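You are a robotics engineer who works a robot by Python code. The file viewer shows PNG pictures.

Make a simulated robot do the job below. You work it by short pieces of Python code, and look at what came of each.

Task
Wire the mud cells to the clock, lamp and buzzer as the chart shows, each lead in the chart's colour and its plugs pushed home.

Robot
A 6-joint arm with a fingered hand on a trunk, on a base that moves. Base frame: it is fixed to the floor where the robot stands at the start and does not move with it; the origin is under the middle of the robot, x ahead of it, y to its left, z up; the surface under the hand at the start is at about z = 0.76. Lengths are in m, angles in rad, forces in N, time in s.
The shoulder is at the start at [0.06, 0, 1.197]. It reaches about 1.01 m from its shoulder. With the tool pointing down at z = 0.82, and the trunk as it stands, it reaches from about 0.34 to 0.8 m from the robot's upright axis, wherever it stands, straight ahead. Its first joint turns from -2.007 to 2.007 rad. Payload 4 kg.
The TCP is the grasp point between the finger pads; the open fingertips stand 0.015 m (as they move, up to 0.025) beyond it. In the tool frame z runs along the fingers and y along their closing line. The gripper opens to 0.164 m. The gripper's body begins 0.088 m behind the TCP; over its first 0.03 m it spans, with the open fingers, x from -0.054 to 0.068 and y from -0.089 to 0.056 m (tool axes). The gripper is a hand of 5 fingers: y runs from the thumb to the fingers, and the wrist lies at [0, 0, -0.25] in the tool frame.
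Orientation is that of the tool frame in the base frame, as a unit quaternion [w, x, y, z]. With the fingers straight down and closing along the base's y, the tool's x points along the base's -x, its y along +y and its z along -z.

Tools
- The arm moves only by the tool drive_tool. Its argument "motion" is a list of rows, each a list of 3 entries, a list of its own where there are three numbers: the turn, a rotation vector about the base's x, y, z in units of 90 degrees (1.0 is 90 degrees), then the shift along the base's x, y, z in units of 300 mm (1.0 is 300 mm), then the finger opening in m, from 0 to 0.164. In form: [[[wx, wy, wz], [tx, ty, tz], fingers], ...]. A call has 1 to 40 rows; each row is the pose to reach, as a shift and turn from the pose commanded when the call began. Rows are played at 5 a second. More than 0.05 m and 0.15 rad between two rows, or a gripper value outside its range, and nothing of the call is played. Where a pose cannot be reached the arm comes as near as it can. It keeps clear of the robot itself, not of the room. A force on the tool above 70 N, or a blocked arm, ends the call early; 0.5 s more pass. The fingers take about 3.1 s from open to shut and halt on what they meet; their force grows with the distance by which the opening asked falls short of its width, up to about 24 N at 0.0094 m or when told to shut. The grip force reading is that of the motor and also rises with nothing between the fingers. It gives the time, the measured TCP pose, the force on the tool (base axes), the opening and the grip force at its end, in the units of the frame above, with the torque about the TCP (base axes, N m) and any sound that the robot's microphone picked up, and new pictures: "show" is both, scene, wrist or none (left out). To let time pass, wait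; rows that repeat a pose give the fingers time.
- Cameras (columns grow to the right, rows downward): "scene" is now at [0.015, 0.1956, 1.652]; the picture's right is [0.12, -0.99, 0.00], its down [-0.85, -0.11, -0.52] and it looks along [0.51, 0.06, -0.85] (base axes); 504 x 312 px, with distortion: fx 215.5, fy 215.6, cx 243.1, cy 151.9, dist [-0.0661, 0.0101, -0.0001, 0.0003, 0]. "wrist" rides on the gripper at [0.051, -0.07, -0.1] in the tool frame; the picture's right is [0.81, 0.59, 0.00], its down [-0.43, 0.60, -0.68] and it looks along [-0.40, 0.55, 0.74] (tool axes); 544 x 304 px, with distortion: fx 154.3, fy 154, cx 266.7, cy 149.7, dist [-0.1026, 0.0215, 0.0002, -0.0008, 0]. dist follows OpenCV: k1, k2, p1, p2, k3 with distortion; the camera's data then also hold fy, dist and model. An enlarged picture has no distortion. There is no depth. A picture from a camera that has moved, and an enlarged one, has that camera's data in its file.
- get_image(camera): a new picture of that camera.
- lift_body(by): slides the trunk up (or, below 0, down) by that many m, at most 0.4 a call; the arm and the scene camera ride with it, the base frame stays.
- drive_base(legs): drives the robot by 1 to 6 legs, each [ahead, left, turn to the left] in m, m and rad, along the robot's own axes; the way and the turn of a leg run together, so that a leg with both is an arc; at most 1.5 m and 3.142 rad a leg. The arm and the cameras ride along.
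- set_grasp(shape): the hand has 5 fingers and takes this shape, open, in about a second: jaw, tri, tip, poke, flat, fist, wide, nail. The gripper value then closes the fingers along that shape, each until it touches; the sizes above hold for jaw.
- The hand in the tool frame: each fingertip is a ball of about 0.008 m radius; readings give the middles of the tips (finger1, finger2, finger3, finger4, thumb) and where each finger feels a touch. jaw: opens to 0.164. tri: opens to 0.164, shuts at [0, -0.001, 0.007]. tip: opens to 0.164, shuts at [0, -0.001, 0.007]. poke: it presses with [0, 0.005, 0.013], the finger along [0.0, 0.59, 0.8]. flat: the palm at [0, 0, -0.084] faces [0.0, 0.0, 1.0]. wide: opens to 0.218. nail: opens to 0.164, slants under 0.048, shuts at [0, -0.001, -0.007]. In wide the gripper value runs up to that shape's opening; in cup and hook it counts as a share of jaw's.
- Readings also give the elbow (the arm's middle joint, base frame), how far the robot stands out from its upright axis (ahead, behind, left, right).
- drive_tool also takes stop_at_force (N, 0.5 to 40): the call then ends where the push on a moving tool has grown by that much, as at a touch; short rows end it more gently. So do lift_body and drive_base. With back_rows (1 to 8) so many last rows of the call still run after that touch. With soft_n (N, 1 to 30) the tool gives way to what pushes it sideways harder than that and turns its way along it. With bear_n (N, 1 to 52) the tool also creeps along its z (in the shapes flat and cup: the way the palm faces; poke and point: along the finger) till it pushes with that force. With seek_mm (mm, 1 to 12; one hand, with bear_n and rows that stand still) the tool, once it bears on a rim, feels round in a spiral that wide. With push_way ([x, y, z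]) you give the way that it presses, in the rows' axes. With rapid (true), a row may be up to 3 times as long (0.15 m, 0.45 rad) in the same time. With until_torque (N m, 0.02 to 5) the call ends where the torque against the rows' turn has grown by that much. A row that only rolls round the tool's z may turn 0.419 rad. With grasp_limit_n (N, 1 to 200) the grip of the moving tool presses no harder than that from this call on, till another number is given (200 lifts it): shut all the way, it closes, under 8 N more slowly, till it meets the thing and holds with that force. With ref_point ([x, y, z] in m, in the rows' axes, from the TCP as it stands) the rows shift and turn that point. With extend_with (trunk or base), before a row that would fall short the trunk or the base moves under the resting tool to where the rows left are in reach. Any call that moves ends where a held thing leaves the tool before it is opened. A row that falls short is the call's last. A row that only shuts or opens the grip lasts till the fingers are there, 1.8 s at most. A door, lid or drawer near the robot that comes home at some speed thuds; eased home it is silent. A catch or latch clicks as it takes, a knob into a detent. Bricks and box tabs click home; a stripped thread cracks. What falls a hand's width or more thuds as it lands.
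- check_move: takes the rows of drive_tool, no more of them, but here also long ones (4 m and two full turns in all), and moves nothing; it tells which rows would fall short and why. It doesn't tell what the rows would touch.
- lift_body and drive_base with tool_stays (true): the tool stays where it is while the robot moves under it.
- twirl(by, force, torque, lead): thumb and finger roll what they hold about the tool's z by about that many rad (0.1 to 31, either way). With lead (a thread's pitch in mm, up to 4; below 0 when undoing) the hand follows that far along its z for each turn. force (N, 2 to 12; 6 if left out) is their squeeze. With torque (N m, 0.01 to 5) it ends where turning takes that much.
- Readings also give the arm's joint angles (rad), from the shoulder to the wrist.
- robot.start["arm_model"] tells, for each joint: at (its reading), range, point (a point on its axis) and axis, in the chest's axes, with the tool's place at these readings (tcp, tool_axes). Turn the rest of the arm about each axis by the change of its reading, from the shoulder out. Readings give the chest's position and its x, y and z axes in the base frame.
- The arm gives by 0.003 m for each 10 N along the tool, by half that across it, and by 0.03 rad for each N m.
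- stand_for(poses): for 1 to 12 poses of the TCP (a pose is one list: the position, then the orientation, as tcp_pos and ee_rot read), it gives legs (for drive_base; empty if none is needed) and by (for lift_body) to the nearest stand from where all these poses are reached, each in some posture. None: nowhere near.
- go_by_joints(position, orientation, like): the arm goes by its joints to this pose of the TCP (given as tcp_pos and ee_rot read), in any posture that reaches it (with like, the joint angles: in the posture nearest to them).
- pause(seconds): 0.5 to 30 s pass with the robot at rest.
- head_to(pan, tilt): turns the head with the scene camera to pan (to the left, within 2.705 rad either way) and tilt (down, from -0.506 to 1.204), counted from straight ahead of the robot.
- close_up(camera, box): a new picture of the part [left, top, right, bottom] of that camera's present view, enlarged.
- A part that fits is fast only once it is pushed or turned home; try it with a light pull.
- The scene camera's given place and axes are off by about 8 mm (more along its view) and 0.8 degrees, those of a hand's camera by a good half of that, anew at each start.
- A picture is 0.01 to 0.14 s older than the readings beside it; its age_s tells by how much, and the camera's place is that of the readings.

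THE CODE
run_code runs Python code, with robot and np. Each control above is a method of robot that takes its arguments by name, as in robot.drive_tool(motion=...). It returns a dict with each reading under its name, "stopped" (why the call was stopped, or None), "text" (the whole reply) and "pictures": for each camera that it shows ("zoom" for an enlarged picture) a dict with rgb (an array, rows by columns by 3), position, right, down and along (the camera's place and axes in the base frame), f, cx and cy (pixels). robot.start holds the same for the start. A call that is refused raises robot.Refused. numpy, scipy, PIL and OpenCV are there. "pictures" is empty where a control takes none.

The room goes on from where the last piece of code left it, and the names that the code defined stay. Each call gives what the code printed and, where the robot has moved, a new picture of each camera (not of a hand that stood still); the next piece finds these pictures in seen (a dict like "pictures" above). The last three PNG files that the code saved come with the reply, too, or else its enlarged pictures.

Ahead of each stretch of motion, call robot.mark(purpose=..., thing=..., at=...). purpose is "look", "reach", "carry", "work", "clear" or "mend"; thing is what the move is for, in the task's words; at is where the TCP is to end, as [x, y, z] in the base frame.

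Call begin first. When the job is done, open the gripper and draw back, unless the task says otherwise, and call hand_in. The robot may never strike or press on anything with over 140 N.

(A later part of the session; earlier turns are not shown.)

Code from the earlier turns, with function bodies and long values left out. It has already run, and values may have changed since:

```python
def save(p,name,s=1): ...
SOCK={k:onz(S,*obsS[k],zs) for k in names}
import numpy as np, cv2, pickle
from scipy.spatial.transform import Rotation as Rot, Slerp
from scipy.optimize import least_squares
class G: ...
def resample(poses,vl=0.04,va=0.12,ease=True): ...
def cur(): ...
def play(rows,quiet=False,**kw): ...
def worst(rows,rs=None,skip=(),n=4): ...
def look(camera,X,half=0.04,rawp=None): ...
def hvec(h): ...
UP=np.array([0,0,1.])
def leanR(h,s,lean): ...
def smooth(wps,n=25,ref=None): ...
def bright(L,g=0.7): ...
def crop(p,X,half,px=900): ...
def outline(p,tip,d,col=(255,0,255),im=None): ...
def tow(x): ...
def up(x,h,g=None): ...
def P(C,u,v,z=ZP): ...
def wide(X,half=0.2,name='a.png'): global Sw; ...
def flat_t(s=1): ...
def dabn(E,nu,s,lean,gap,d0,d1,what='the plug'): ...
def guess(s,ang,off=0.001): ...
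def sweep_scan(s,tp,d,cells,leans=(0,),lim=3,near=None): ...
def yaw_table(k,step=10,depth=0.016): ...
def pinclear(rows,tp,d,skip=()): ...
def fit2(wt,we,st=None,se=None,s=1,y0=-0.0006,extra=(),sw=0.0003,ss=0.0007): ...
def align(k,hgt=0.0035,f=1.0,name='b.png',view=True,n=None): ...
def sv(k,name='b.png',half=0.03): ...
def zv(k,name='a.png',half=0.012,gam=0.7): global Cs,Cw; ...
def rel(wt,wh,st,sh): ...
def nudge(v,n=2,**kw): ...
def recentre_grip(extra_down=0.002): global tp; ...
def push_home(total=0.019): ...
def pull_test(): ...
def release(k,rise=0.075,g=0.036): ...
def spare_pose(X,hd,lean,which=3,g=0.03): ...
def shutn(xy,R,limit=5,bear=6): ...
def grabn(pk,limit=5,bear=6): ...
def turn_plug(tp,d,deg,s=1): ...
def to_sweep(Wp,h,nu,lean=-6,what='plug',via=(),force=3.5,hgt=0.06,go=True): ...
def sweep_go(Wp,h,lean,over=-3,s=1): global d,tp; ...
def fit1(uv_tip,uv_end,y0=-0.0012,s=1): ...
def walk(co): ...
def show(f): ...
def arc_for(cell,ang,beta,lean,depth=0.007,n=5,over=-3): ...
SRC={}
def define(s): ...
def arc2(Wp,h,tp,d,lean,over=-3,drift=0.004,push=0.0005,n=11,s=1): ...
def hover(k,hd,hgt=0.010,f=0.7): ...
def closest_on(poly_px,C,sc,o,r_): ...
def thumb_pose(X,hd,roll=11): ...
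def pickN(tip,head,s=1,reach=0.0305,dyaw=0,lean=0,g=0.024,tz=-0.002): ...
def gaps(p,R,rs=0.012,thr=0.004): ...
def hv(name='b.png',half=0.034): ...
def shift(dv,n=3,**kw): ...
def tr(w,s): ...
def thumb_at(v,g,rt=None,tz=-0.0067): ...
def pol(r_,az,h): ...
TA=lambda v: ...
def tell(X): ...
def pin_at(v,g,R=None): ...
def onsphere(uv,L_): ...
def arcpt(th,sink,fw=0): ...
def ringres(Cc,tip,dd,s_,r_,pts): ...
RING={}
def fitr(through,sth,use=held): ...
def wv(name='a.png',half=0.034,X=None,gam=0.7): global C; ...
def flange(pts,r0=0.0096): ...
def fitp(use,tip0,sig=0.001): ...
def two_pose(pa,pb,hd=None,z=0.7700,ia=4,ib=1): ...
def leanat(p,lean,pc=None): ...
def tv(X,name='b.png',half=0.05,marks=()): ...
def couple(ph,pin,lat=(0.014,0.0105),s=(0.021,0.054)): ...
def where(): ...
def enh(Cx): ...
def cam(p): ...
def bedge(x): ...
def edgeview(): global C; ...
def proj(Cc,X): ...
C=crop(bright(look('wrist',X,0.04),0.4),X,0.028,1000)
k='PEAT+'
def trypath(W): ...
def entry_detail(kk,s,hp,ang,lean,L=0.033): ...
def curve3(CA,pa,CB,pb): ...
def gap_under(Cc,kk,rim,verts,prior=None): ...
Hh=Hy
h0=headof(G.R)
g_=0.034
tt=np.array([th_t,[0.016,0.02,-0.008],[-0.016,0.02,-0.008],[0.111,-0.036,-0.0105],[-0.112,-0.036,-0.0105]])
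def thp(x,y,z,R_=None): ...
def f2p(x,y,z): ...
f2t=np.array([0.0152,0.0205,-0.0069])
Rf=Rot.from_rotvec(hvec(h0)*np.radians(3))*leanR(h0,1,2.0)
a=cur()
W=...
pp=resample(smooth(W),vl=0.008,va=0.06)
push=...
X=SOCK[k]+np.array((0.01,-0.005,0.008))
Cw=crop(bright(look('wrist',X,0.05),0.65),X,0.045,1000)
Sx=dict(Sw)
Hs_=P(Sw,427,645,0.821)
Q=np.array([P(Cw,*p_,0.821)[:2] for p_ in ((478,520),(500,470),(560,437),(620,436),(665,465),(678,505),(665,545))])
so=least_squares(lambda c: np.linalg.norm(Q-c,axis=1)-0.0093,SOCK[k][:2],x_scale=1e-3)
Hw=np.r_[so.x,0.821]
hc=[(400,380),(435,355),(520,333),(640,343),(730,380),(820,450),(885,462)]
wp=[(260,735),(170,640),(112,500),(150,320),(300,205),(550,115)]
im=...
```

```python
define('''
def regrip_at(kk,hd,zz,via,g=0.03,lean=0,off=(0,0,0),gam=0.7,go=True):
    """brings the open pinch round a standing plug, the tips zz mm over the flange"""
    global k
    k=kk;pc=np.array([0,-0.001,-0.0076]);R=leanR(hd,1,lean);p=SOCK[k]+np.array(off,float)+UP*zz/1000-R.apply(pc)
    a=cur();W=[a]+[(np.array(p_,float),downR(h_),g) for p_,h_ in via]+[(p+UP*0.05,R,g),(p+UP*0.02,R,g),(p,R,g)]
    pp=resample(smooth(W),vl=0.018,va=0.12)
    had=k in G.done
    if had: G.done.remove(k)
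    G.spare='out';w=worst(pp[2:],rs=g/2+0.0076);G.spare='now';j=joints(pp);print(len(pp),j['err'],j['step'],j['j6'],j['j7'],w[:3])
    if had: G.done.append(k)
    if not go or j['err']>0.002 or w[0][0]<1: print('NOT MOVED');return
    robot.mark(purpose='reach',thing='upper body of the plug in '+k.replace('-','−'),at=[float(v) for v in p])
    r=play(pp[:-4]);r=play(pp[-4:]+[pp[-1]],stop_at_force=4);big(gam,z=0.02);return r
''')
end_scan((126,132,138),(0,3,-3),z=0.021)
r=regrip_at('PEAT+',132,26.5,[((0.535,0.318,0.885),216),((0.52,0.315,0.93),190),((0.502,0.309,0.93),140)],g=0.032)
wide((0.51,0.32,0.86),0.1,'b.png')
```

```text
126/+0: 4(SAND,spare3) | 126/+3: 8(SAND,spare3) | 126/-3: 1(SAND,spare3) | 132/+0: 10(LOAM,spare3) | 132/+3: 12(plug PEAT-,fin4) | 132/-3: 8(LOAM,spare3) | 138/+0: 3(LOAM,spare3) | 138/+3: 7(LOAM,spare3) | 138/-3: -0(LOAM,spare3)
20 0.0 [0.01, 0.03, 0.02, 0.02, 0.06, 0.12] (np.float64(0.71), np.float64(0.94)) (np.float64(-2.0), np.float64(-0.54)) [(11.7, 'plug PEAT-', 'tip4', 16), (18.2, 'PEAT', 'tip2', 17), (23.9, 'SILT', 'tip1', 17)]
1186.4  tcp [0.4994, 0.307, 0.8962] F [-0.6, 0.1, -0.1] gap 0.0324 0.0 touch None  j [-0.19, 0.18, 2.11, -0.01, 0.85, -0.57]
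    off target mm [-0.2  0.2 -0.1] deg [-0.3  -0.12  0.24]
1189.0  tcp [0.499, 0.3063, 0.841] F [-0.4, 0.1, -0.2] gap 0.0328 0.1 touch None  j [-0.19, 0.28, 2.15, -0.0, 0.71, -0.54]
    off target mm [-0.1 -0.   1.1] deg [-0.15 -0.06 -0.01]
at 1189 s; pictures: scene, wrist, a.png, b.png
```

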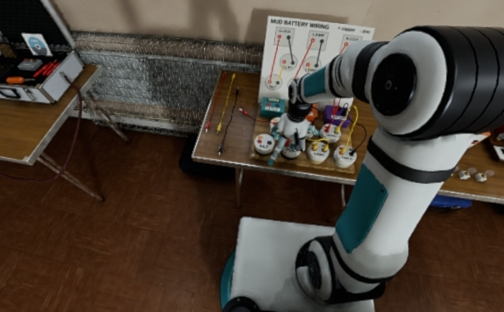

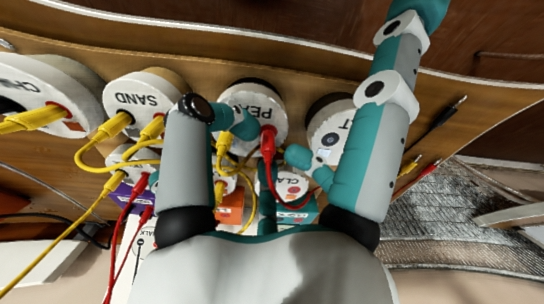

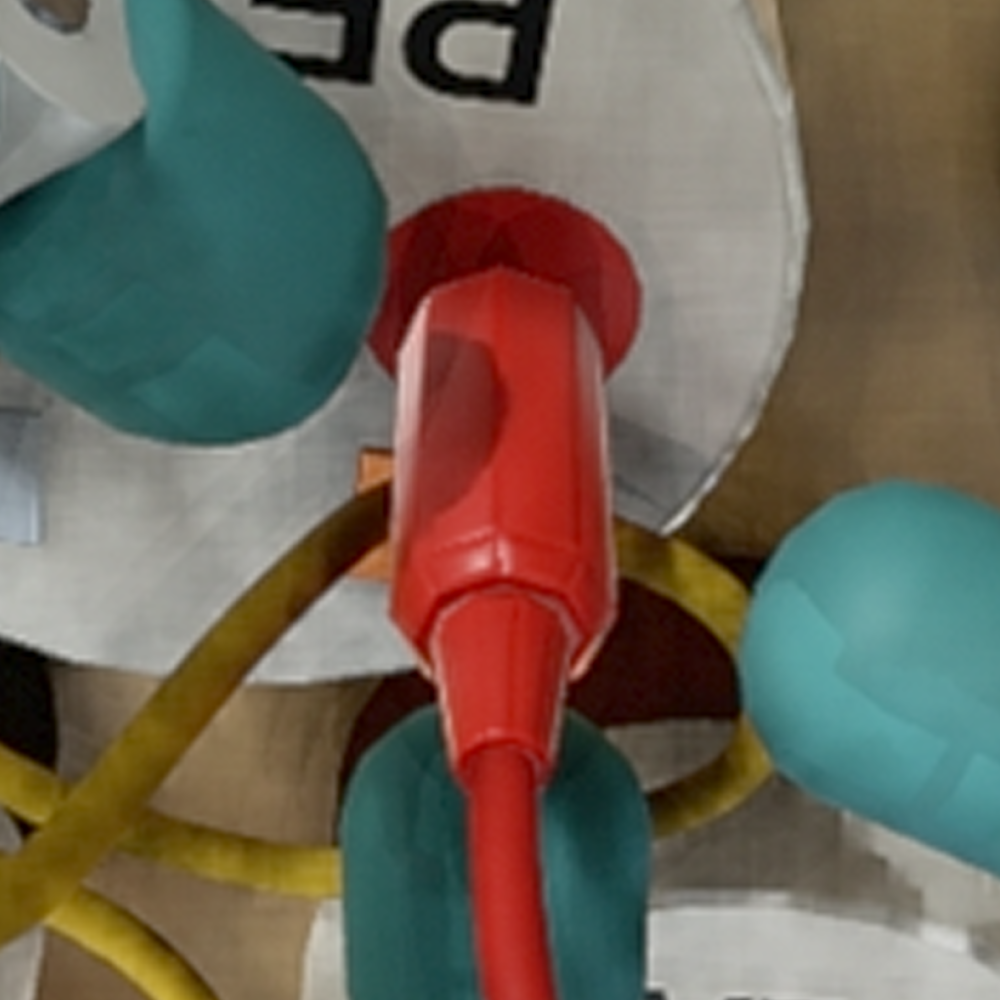

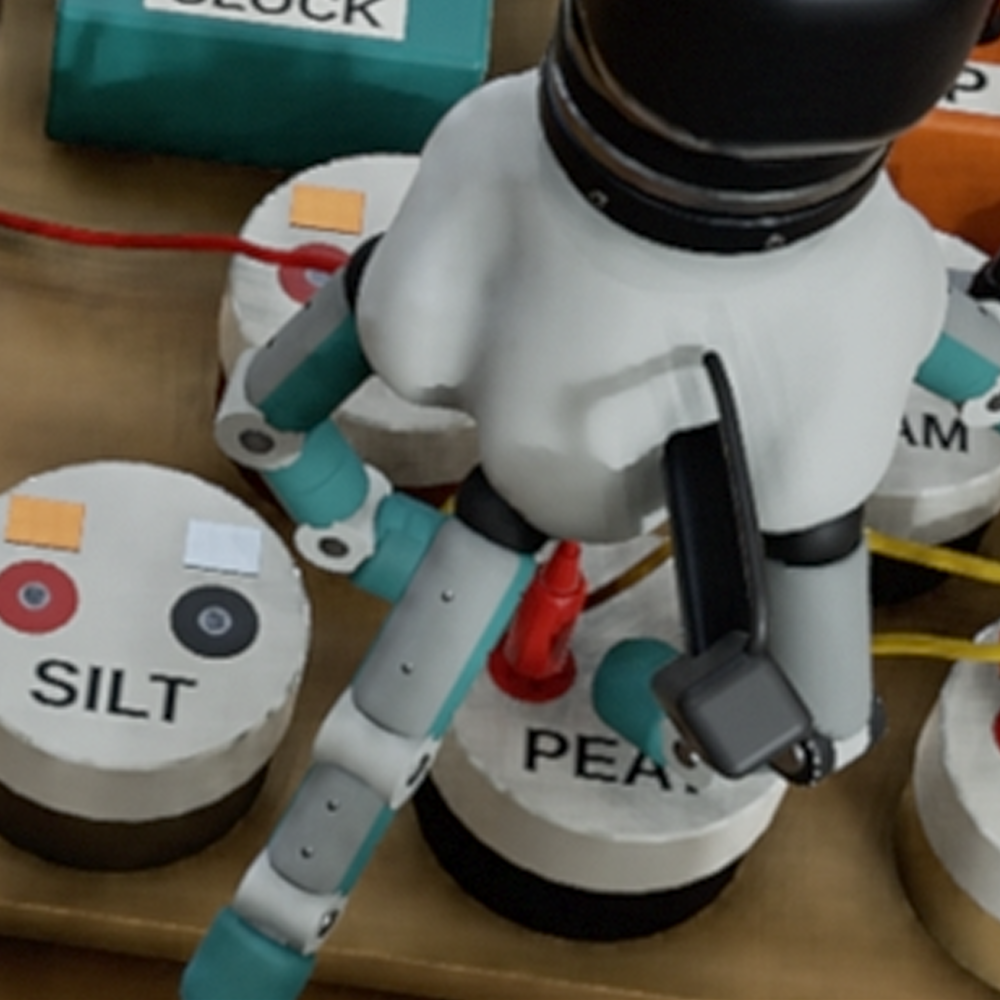

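```python
rings={'bot':[(428,290),(500,267),(575,290)],'sh':[(410,555),(498,522),(590,550)],'bb':[(432,630),(460,595),(505,585),(550,600),(575,635)],'be':[(458,765),(480,745),(520,742),(547,765)]}
rim=[(385,235),(440,198),(505,186),(570,203),(625,250),(641,300),(630,345),(368,335)]
pa_,ax=fitH(rings,rim=rim,depth=0.013); q,s_=where(); dep=(Hh-pa_)@ax
if np.linalg.norm(q[:2])<0.006 and s_<0.043:
    robot.mark(purpose='work',thing='push the plug home in PEAT+',at=[float(v) for v in SOCK[k]+UP*0.014])
    a=cur(); play([up(a,-max(0,s_-0.0385))],quiet=True)
    good=shut_on(q); print(good)
    if good: r=press(0.0207-dep,0,grip=20,stop=16); print(r.get('heard'))
    big(z=0.018)
```

```text
hole [ 0.2  0.6 -0. ] [ 0.1 -0.   0.  -0.1 -0.   0.   0.  -0.1]
depth 14.3 lean 1.1 toward 16.0 axis [0.019 0.006 1.   ] rms 0.69
axis at the tips (tool) [ 0.1 -0.  -7.8] reach 42.1
1191.3  tcp [0.4988, 0.3065, 0.8366] F [0.7, 1.1, -0.8] gap 0.0091 5.3 touch [None, [0.0028, 0.0048, -0.0078], [-0.0028, 0.005, -0.0073], None, [-0.0011, -0.0068, -0.0078]]  j [-0.19, 0.29, 2.15, -0.0, 0.7, -0.54]
    off target mm [-0.9 -0.6  0.3] deg [-0.15 -0.06 -0.05]
   to the axis [-0.5  0.3  0. ]
1192.8  tcp [0.4997, 0.3074, 0.8359] F [-0.4, -1.0, 3.5] gap 0.0096 7.7 touch [None, [0.003, 0.0051, -0.0073], [-0.0033, 0.0054, -0.0077], None, [-0.0013, -0.007, -0.0082]]  j [-0.19, 0.3, 2.15, -0.0, 0.7, -0.54]
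    off target mm [ 0.5 -0.   2.6] deg [-0.2  -0.16 -0.05]
True
1193.9  tcp [0.4982, 0.3059, 0.831] F [-0.4, -0.5, 8.9] gap 0.0095 19.9 touch [None, [0.0024, 0.0057, -0.0054], [-0.0033, 0.0051, -0.0058], None, [-0.0015, -0.0071, -0.0052]]  j [-0.19, 0.3, 2.15, -0.0, 0.68, -0.54]
    off target mm [-1.  -1.5  4.1] deg [-0.09 -0.21 -0.16]
   tips over the socket [ 4.8 18.4 18.   5.3 19.7] None
None
at 1194 s; pictures: scene, wrist, b.png, a.png
```

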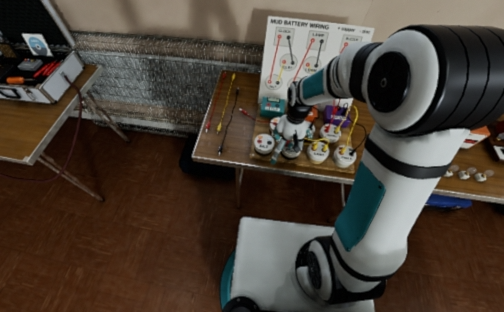

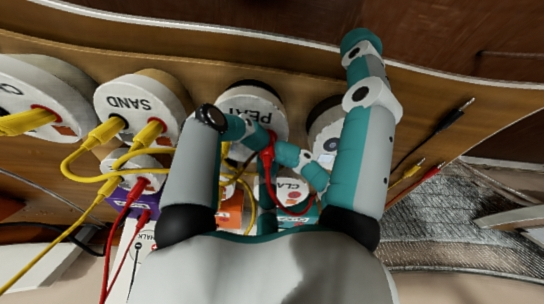

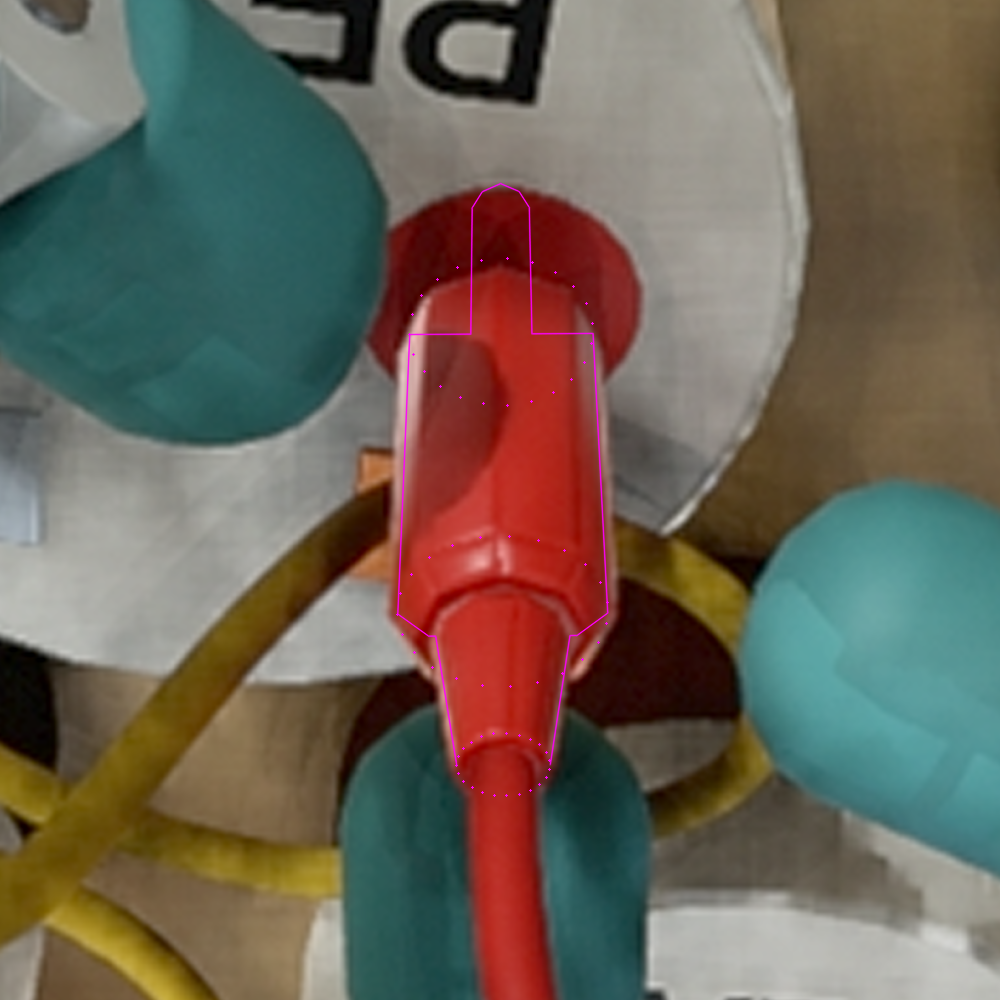

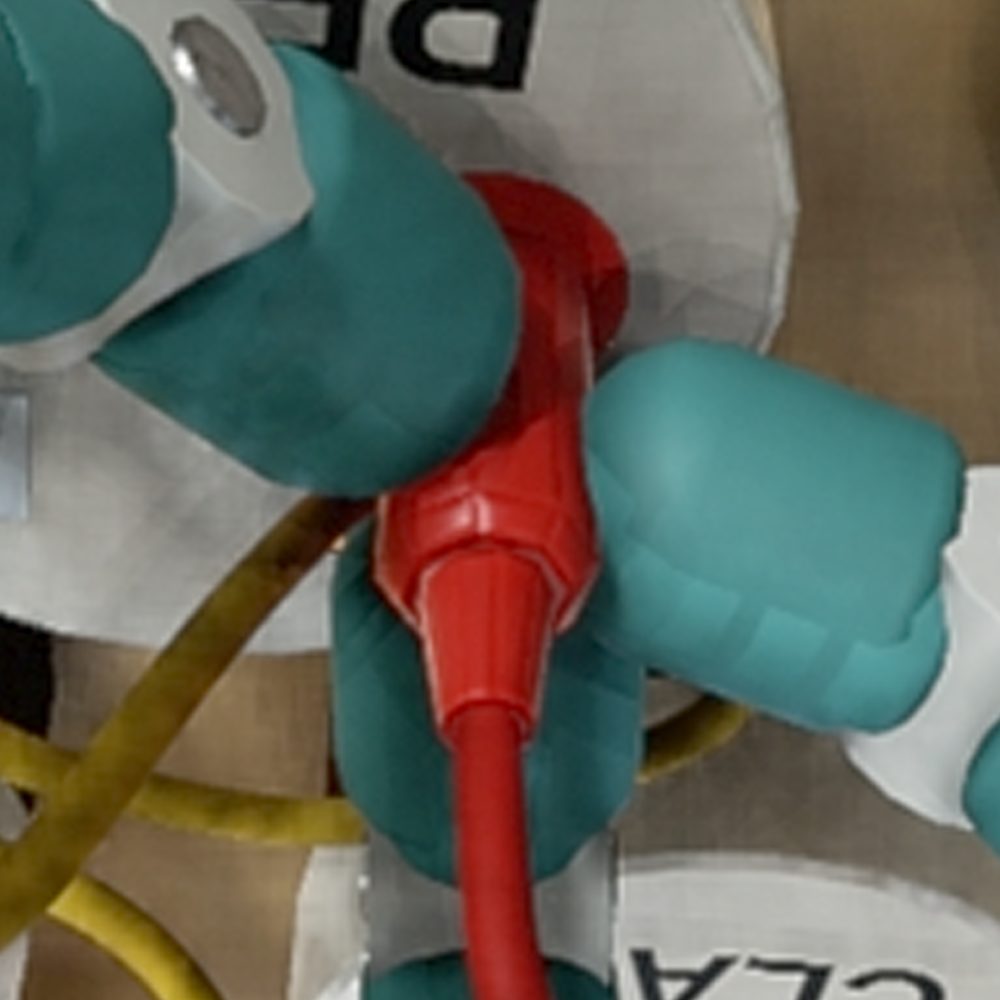

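```python
rings={'sh':[(395,505),(478,485),(565,505)],'bb':[(415,590),(445,555),(490,545),(535,560),(560,598)],'be':[(443,725),(465,703),(505,700),(532,722)]}
pa_,ax=fitH(rings,rim=[(470,172),(540,180),(600,220),(628,280),(615,335)],depth=0.016)
for dp in (0.015,0.016,0.017,0.018):
    print(dp,[np.round(ringres(C,Hh-UP*dp,-UP,*RING[nm],q_),0).tolist() for nm,q_ in rings.items()])
X=SOCK[k]+UP*0.003
Cf=crop(bright(look('wrist',X,0.02),0.5),X,0.014,900); save(Cf['rgb'],'a.png')
```

```text
hole [-1.8 -0.5 -0. ] [ 0.1  0.  -0.1  0.   0.1]
depth 18.0 lean 0.9 toward 31.0 axis [0.013 0.008 1.   ] rms 0.76
0.015 [[38.0, 35.0, 34.0], [11.0, 27.0, 31.0, 27.0, 11.0], [21.0, 35.0, 38.0, 28.0]]
0.016 [[28.0, 23.0, 23.0], [3.0, 15.0, 18.0, 15.0, 5.0], [8.0, 20.0, 24.0, 16.0]]
0.017 [[18.0, 10.0, 13.0], [-3.0, 3.0, 5.0, 4.0, 2.0], [-2.0, 6.0, 10.0, 6.0]]
0.018 [[9.0, -2.0, 3.0], [-5.0, -9.0, -7.0, -7.0, 2.0], [-6.0, -8.0, -4.0, 2.0]]
at 1194 s; pictures: b.png, a.png
```

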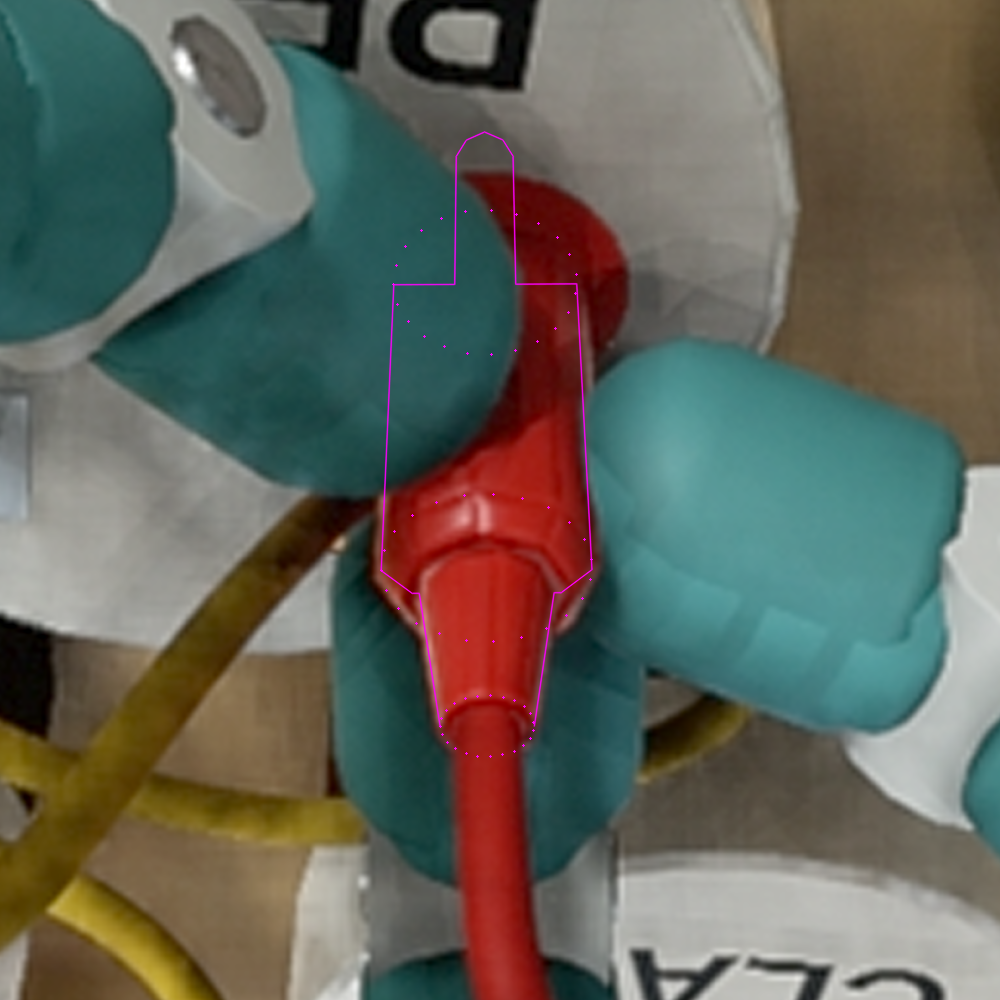

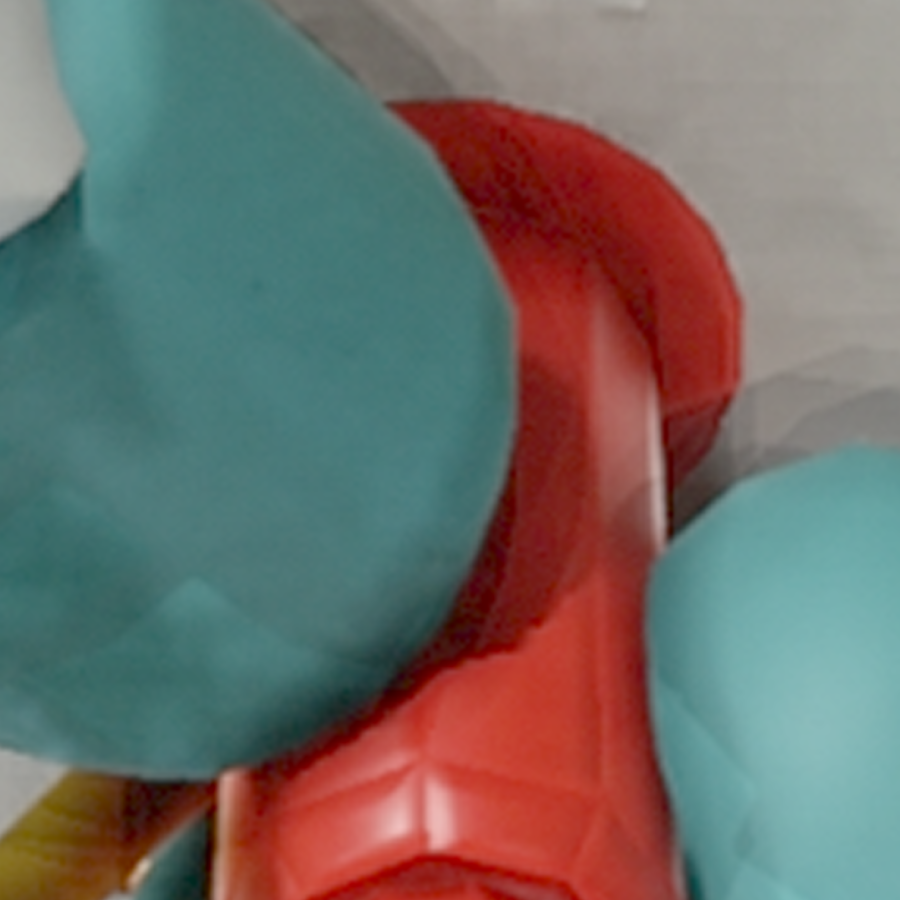

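```python
gap_under(Cf,'PEAT+',[(385,102),(480,100),(580,125),(680,195),(735,290),(738,385),(705,455)],[(588,255),(652,352)])
a=cur()
robot.mark(purpose='work',thing='push the plug home in PEAT+',at=[float(v) for v in a[0]-UP*0.003])
r=play([up(a,-z_) for z_ in (0.0012,0.0024,0.003,0.003,0.003)],stop_at_force=9)
print(r.get('heard'),r.get('mean force'))
X=SOCK[k]+UP*0.003
Cf=crop(bright(look('wrist',X,0.02),0.5),X,0.014,900); save(Cf['rgb'],'a.png')
```

```text
PEAT+ hole [-1.7 -0.3] [ 0.08  0.04  0.   -0.09 -0.06  0.06  0.09 -0.   -0.  ]
   h 0 [5.64, 6.48]
   h 1 [6.1, 6.45]
   h 2 [6.62, 6.51]
   h 3 [7.17, 6.65]
   h 4 [7.76, 6.88]
1195.1  tcp [0.4995, 0.3066, 0.8312] F [-2.7, -1.5, 17.5] gap 0.0102 20.2 touch [None, [0.0032, 0.0048, -0.0057], [-0.0028, 0.0049, -0.0046], None, [-0.0001, -0.0069, -0.0041]]  j [-0.19, 0.31, 2.15, -0.0, 0.68, -0.54]
    off target mm [ 0.3 -0.8  7.3] deg [-0.24 -0.27 -0.16]
None [-2.21, -0.67, 16.88]
at 1195 s; pictures: scene, wrist, a.png
```

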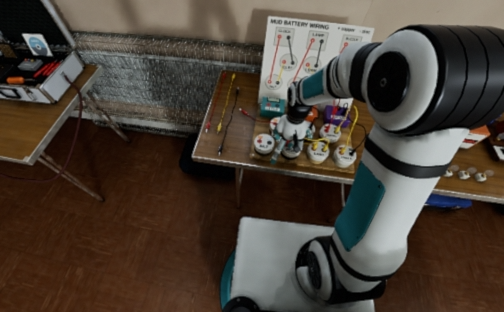

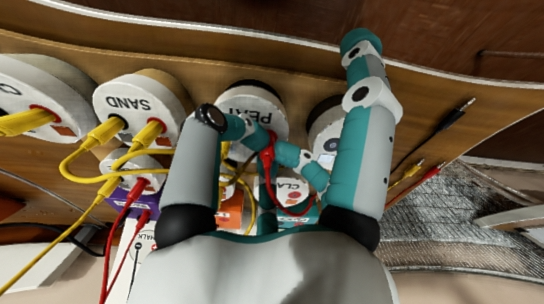

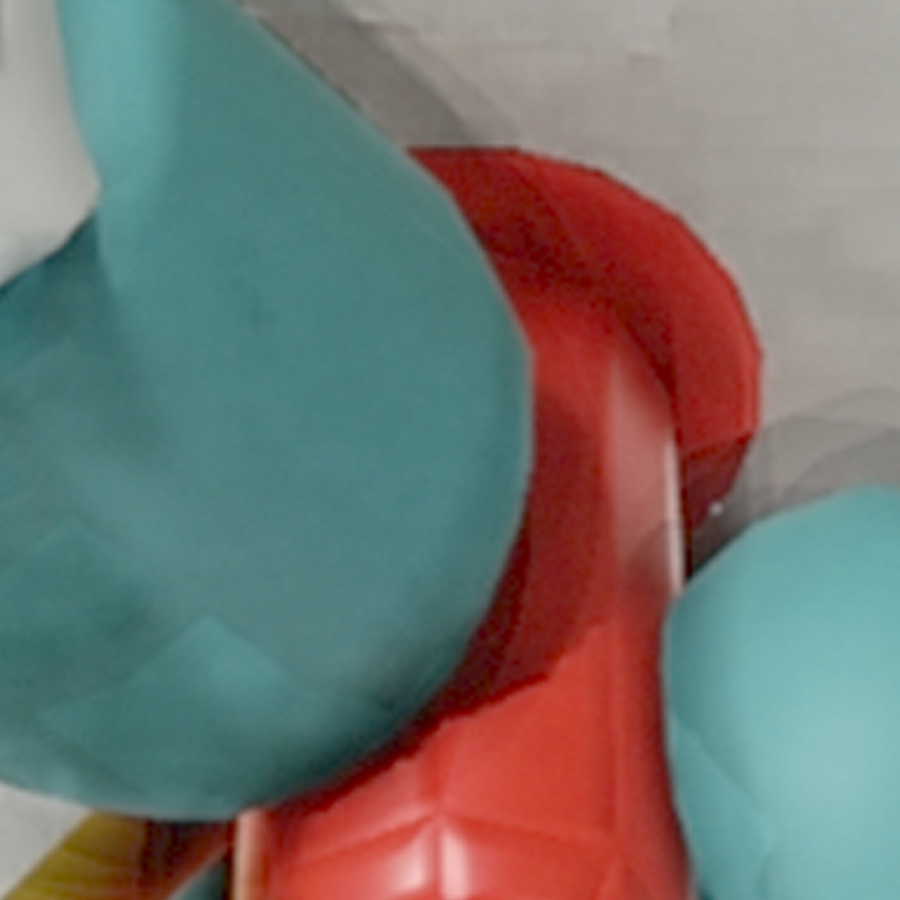

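```python
f=pull3(want=1.1)
X=SOCK[k]+UP*0.003
Cf2=crop(bright(look('wrist',X,0.02),0.5),X,0.014,900); save(Cf2['rgb'],'a.png')
```

```text
pull (up, Fz, rose) [(6.8, 0.9, -0.3), (8.0, -0.2, -1.4), (9.0, -0.0, 0.3), (10.0, -0.9, 1.8), (11.0, -1.0, 3.0)] None
at 1200 s; pictures: scene, wrist, a.png
```

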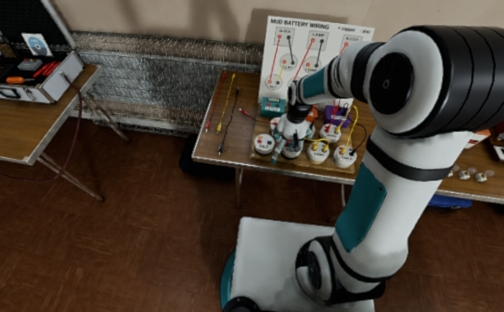

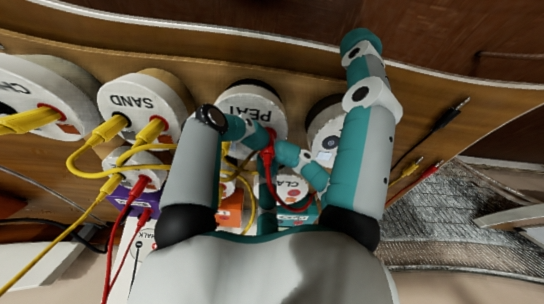

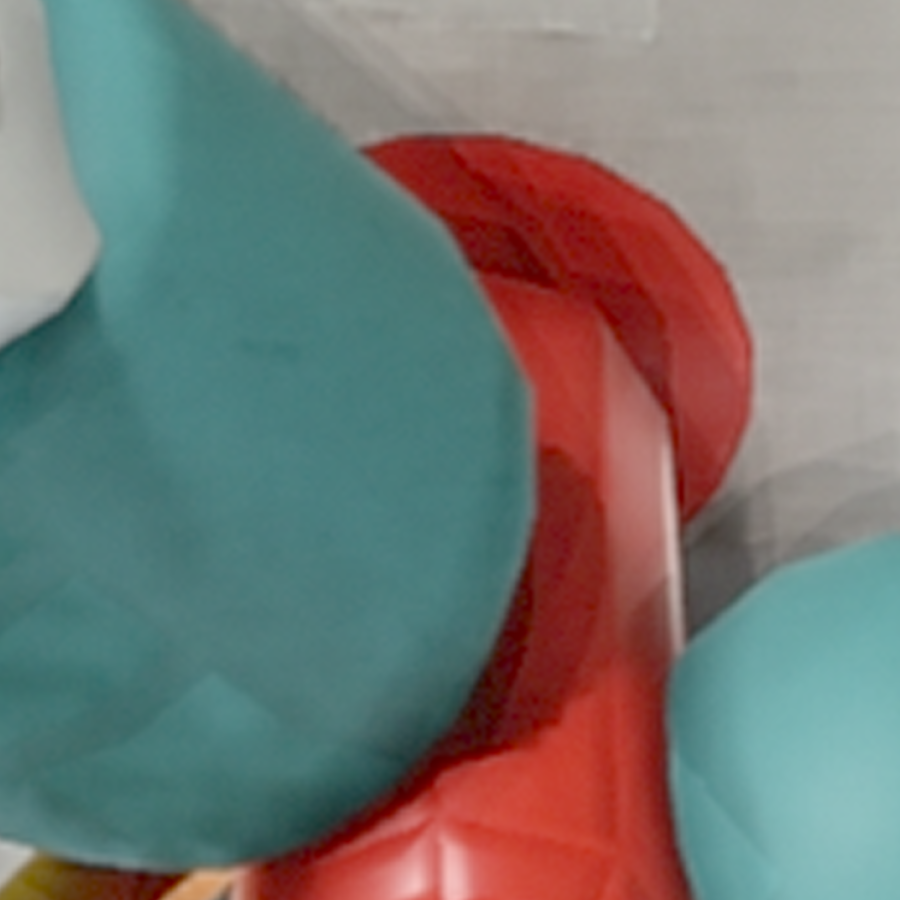

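```python
a=cur()
robot.mark(purpose='mend',thing='lift the freed plug in PEAT+ before pressing it home again',at=[float(v) for v in a[0]+UP*0.006])
r=play([up(a,z_) for z_ in (0.002,0.004,0.006,0.006,0.006)],grasp_limit_n=14)
print(r.get('heard'),r.get('mean force'))
big(z=0.018); wide((0.502,0.30,0.835),0.04,'b.png')
```

```text
1201.4  tcp [0.499, 0.308, 0.8432] F [1.0, -0.8, -2.6] gap 0.007 13.9 touch [None, [0.0042, 0.005, -0.0073], [-0.0017, 0.0046, -0.0074], None, [-0.001, -0.0073, -0.0064]]  j [-0.19, 0.28, 2.14, -0.0, 0.72, -0.54]
    off target mm [-0.2  0.6  2.3] deg [-0.05 -0.1  -0.05]
None [-0.09, -0.71, -2.61]
at 1201 s; pictures: scene, wrist, a.png, b.png
```

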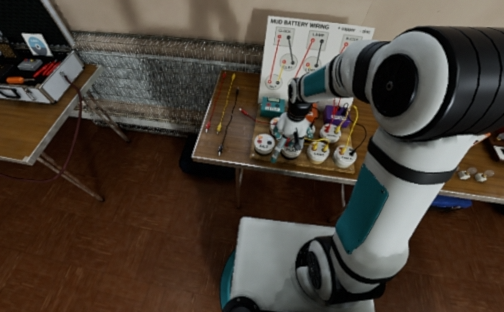

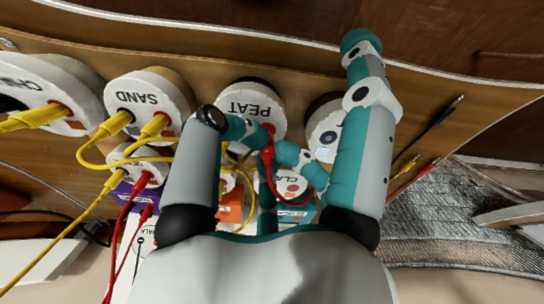

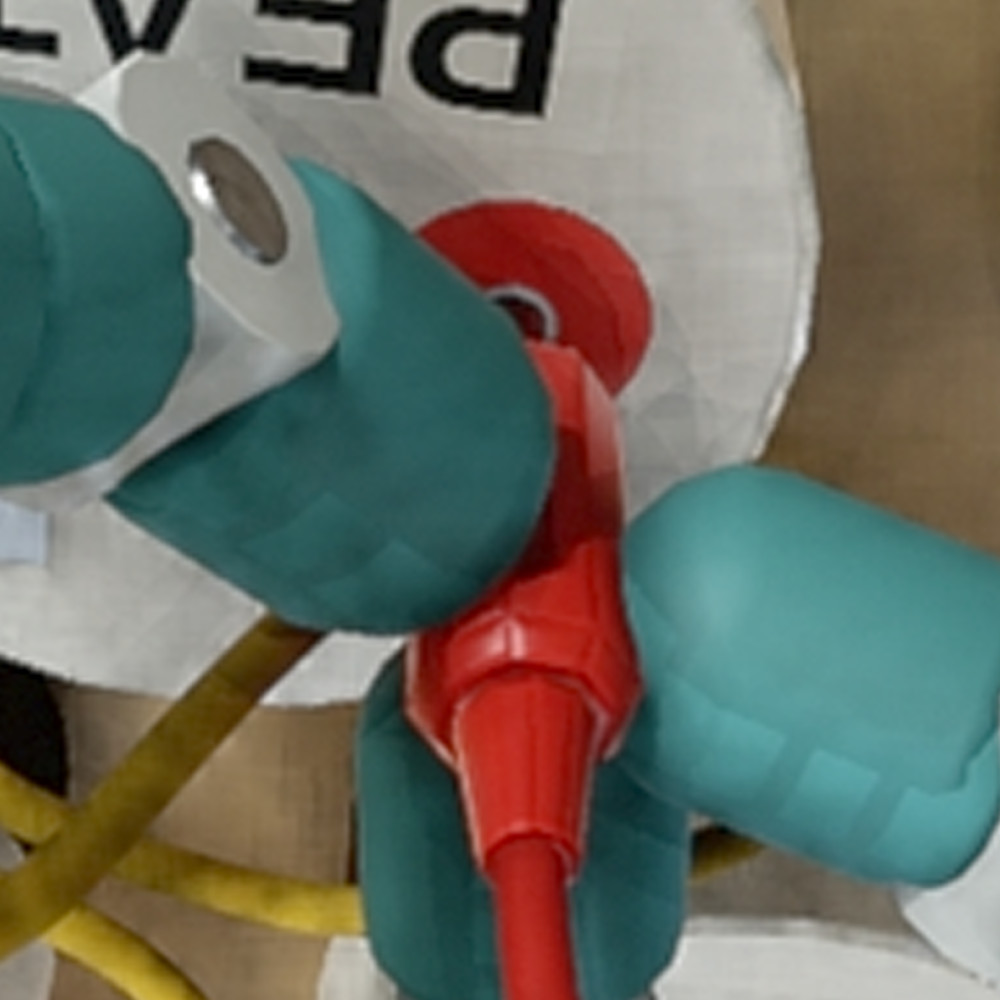

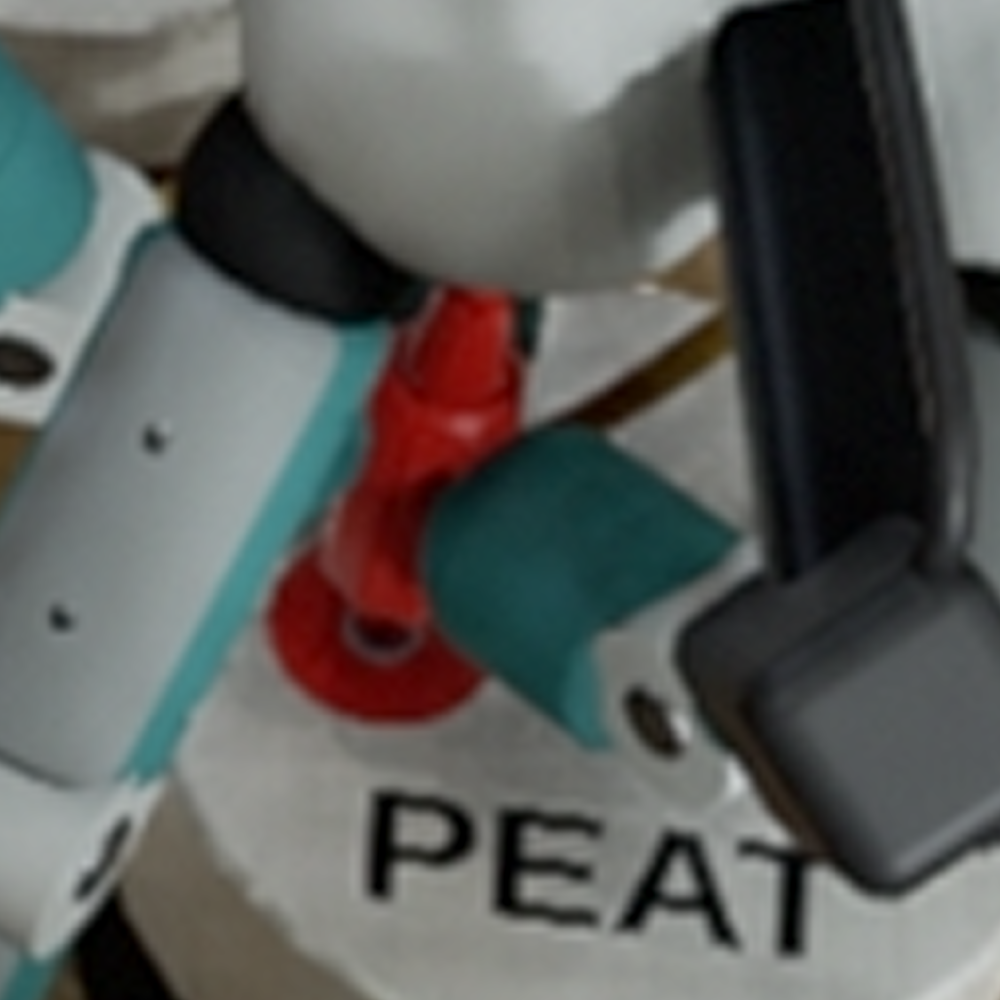

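```python
r=press(0.0135,0,grip=20,stop=17); print(r.get('heard'),r.get('stopped'))
big(z=0.018)
X=SOCK[k]+UP*0.003
Cf=crop(bright(look('wrist',X,0.02),0.5),X,0.014,900); save(Cf['rgb'],'b.png')
```

```text
1203.4  tcp [0.4996, 0.3063, 0.8335] F [-1.2, -0.3, 5.9] gap 0.0083 20.2 touch [None, [0.0032, 0.0055, -0.0048], [-0.0011, 0.0049, -0.0061], None, [-0.001, -0.0067, -0.0059]]  j [-0.19, 0.3, 2.15, -0.0, 0.69, -0.54]
    off target mm [ 0.4 -1.1  6.1] deg [-0.09 -0.21  0.1 ]
   tips over the socket [ 7.3 20.7 19.8  8.  20.9] None
None None
at 1203 s; pictures: scene, wrist, a.png, b.png
```

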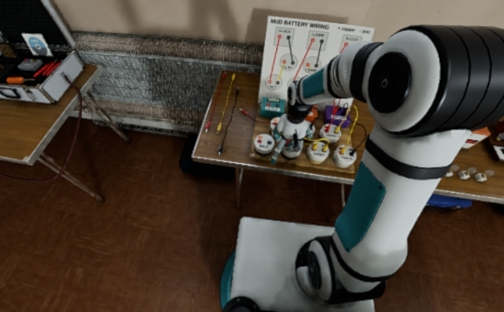

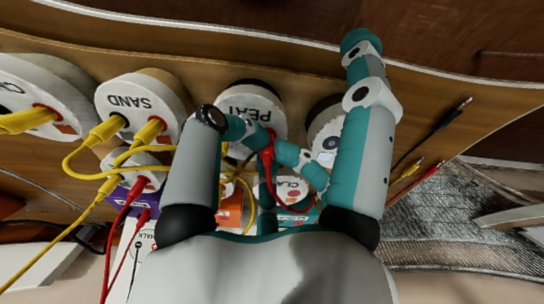

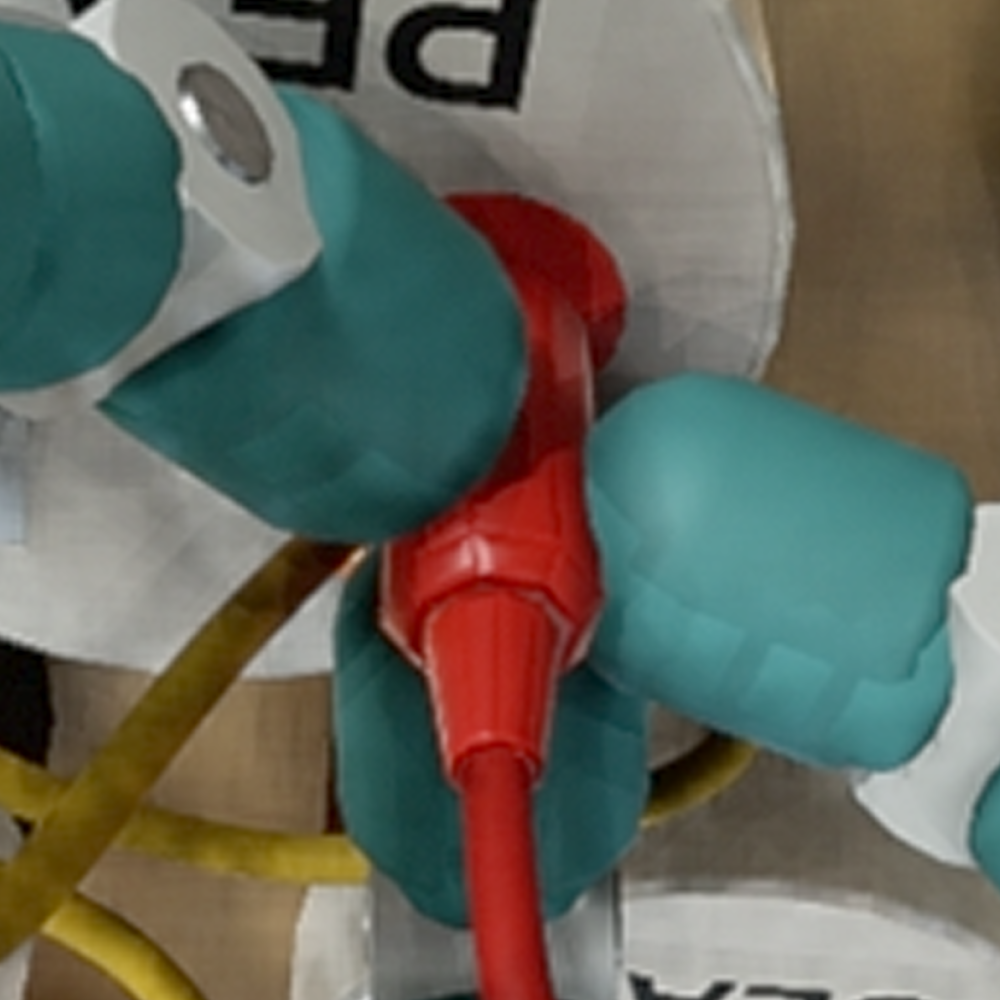

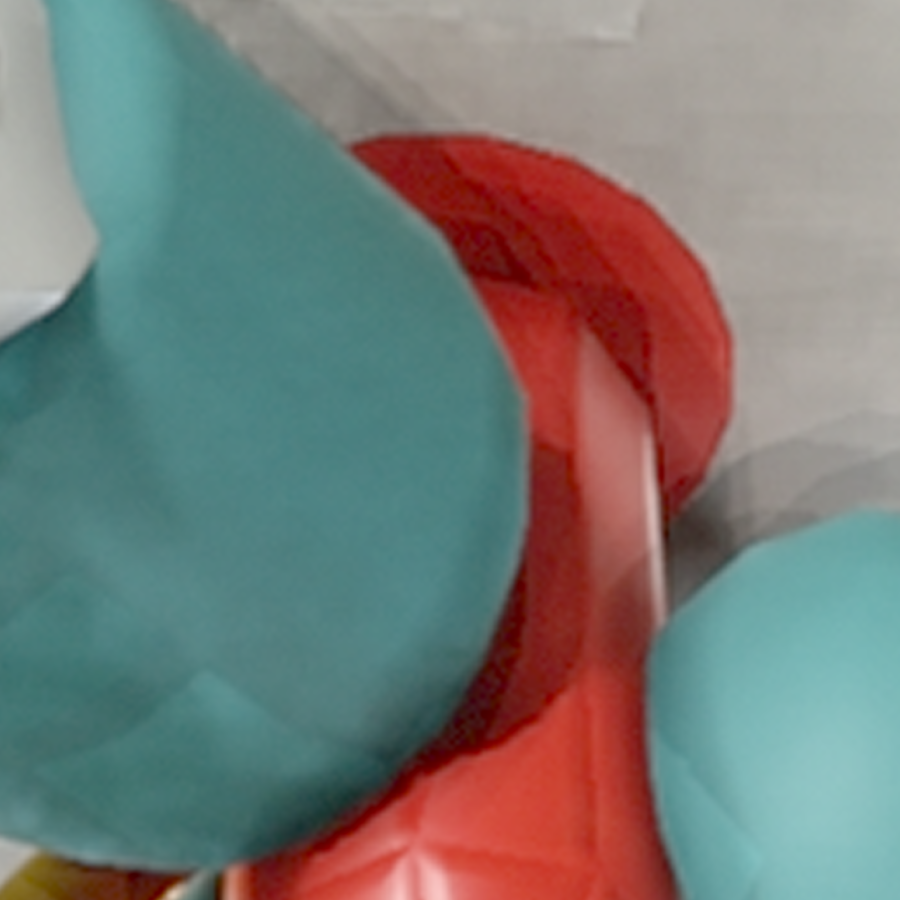

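```python
a=cur()
robot.mark(purpose='work',thing='push the plug home in PEAT+',at=[float(v) for v in a[0]-UP*0.004])
r=play([up(a,-z_) for z_ in (0.0015,0.003,0.0042,0.0042,0.0042)],stop_at_force=11)
print(r.get('heard'),r.get('mean force'))
X=SOCK[k]+UP*0.003
Cf=crop(bright(look('wrist',X,0.02),0.5),X,0.014,900); save(Cf['rgb'],'a.png')
```

```text
1204.6  tcp [0.4999, 0.3059, 0.8316] F [-1.4, -0.2, 14.2] gap 0.009 20.1 touch [None, [0.003, 0.0048, -0.0047], [-0.0021, 0.0053, -0.0063], None, [-0.0006, -0.0071, -0.0051]]  j [-0.19, 0.31, 2.15, -0.0, 0.68, -0.54]
    off target mm [ 0.7 -1.5  8.4] deg [-0.09 -0.21 -0.05]
None [-1.65, 0.5, 14.71]
at 1205 s; pictures: scene, wrist, a.png
```

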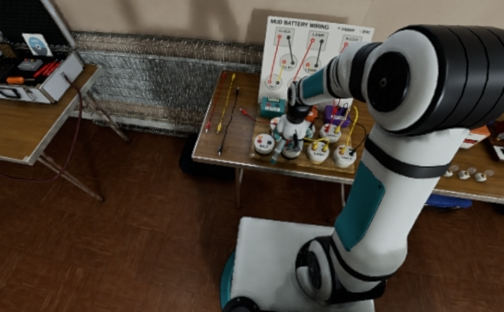

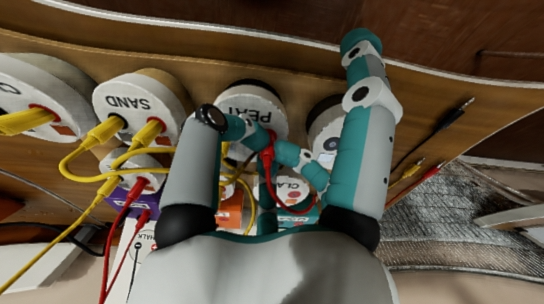

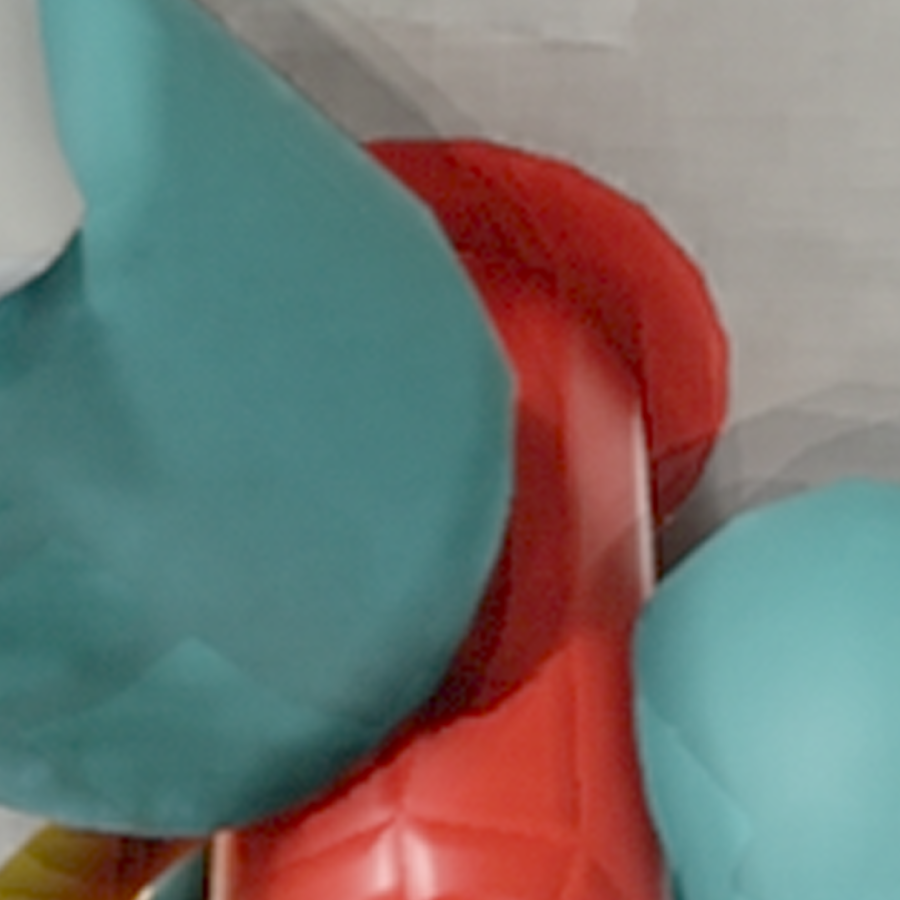

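```python
ims=[]
for kk_ in ('PEAT+','CHALK+','CHALK-','SAND+','SAND-','OCHRE+'):
    X=SOCK[kk_]+UP*0.012
    Cq=crop(bright(look('scene',X,0.022),0.6),X,0.022,600); ims.append(Cq['rgb'])
save(np.vstack([np.hstack(ims[:3]),np.hstack(ims[3:])]),'a.png')
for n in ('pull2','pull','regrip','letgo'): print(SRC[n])
```

```text
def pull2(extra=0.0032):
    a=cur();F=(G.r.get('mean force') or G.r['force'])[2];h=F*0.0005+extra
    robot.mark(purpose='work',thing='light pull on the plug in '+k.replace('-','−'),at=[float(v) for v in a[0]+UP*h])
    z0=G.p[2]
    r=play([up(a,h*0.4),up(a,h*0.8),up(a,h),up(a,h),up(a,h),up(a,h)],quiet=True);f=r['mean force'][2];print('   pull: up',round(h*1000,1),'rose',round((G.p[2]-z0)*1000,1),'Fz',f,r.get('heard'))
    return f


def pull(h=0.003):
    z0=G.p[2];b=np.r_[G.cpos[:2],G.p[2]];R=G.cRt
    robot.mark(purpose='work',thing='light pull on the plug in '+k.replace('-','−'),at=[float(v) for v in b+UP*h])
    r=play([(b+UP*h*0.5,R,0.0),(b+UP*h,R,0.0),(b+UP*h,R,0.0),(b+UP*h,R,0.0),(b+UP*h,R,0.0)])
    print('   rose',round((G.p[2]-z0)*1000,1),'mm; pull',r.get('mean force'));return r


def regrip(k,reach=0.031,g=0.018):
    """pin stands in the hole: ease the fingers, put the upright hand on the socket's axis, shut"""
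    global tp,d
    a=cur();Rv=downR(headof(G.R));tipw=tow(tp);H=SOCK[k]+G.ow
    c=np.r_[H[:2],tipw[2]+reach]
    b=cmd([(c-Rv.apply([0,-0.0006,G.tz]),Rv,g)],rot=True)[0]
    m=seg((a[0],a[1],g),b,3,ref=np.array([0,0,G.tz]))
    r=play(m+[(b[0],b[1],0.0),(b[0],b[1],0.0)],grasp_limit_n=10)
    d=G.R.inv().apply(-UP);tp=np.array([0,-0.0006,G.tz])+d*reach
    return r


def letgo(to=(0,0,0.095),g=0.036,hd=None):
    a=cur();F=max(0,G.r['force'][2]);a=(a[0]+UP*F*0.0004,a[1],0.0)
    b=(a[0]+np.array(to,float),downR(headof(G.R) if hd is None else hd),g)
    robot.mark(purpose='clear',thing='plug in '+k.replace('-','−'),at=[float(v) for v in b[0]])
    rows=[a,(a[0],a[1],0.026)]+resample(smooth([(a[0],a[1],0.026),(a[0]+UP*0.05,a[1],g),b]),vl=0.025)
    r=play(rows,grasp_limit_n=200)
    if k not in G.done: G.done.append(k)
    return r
at 1205 s; pictures: a.png
```

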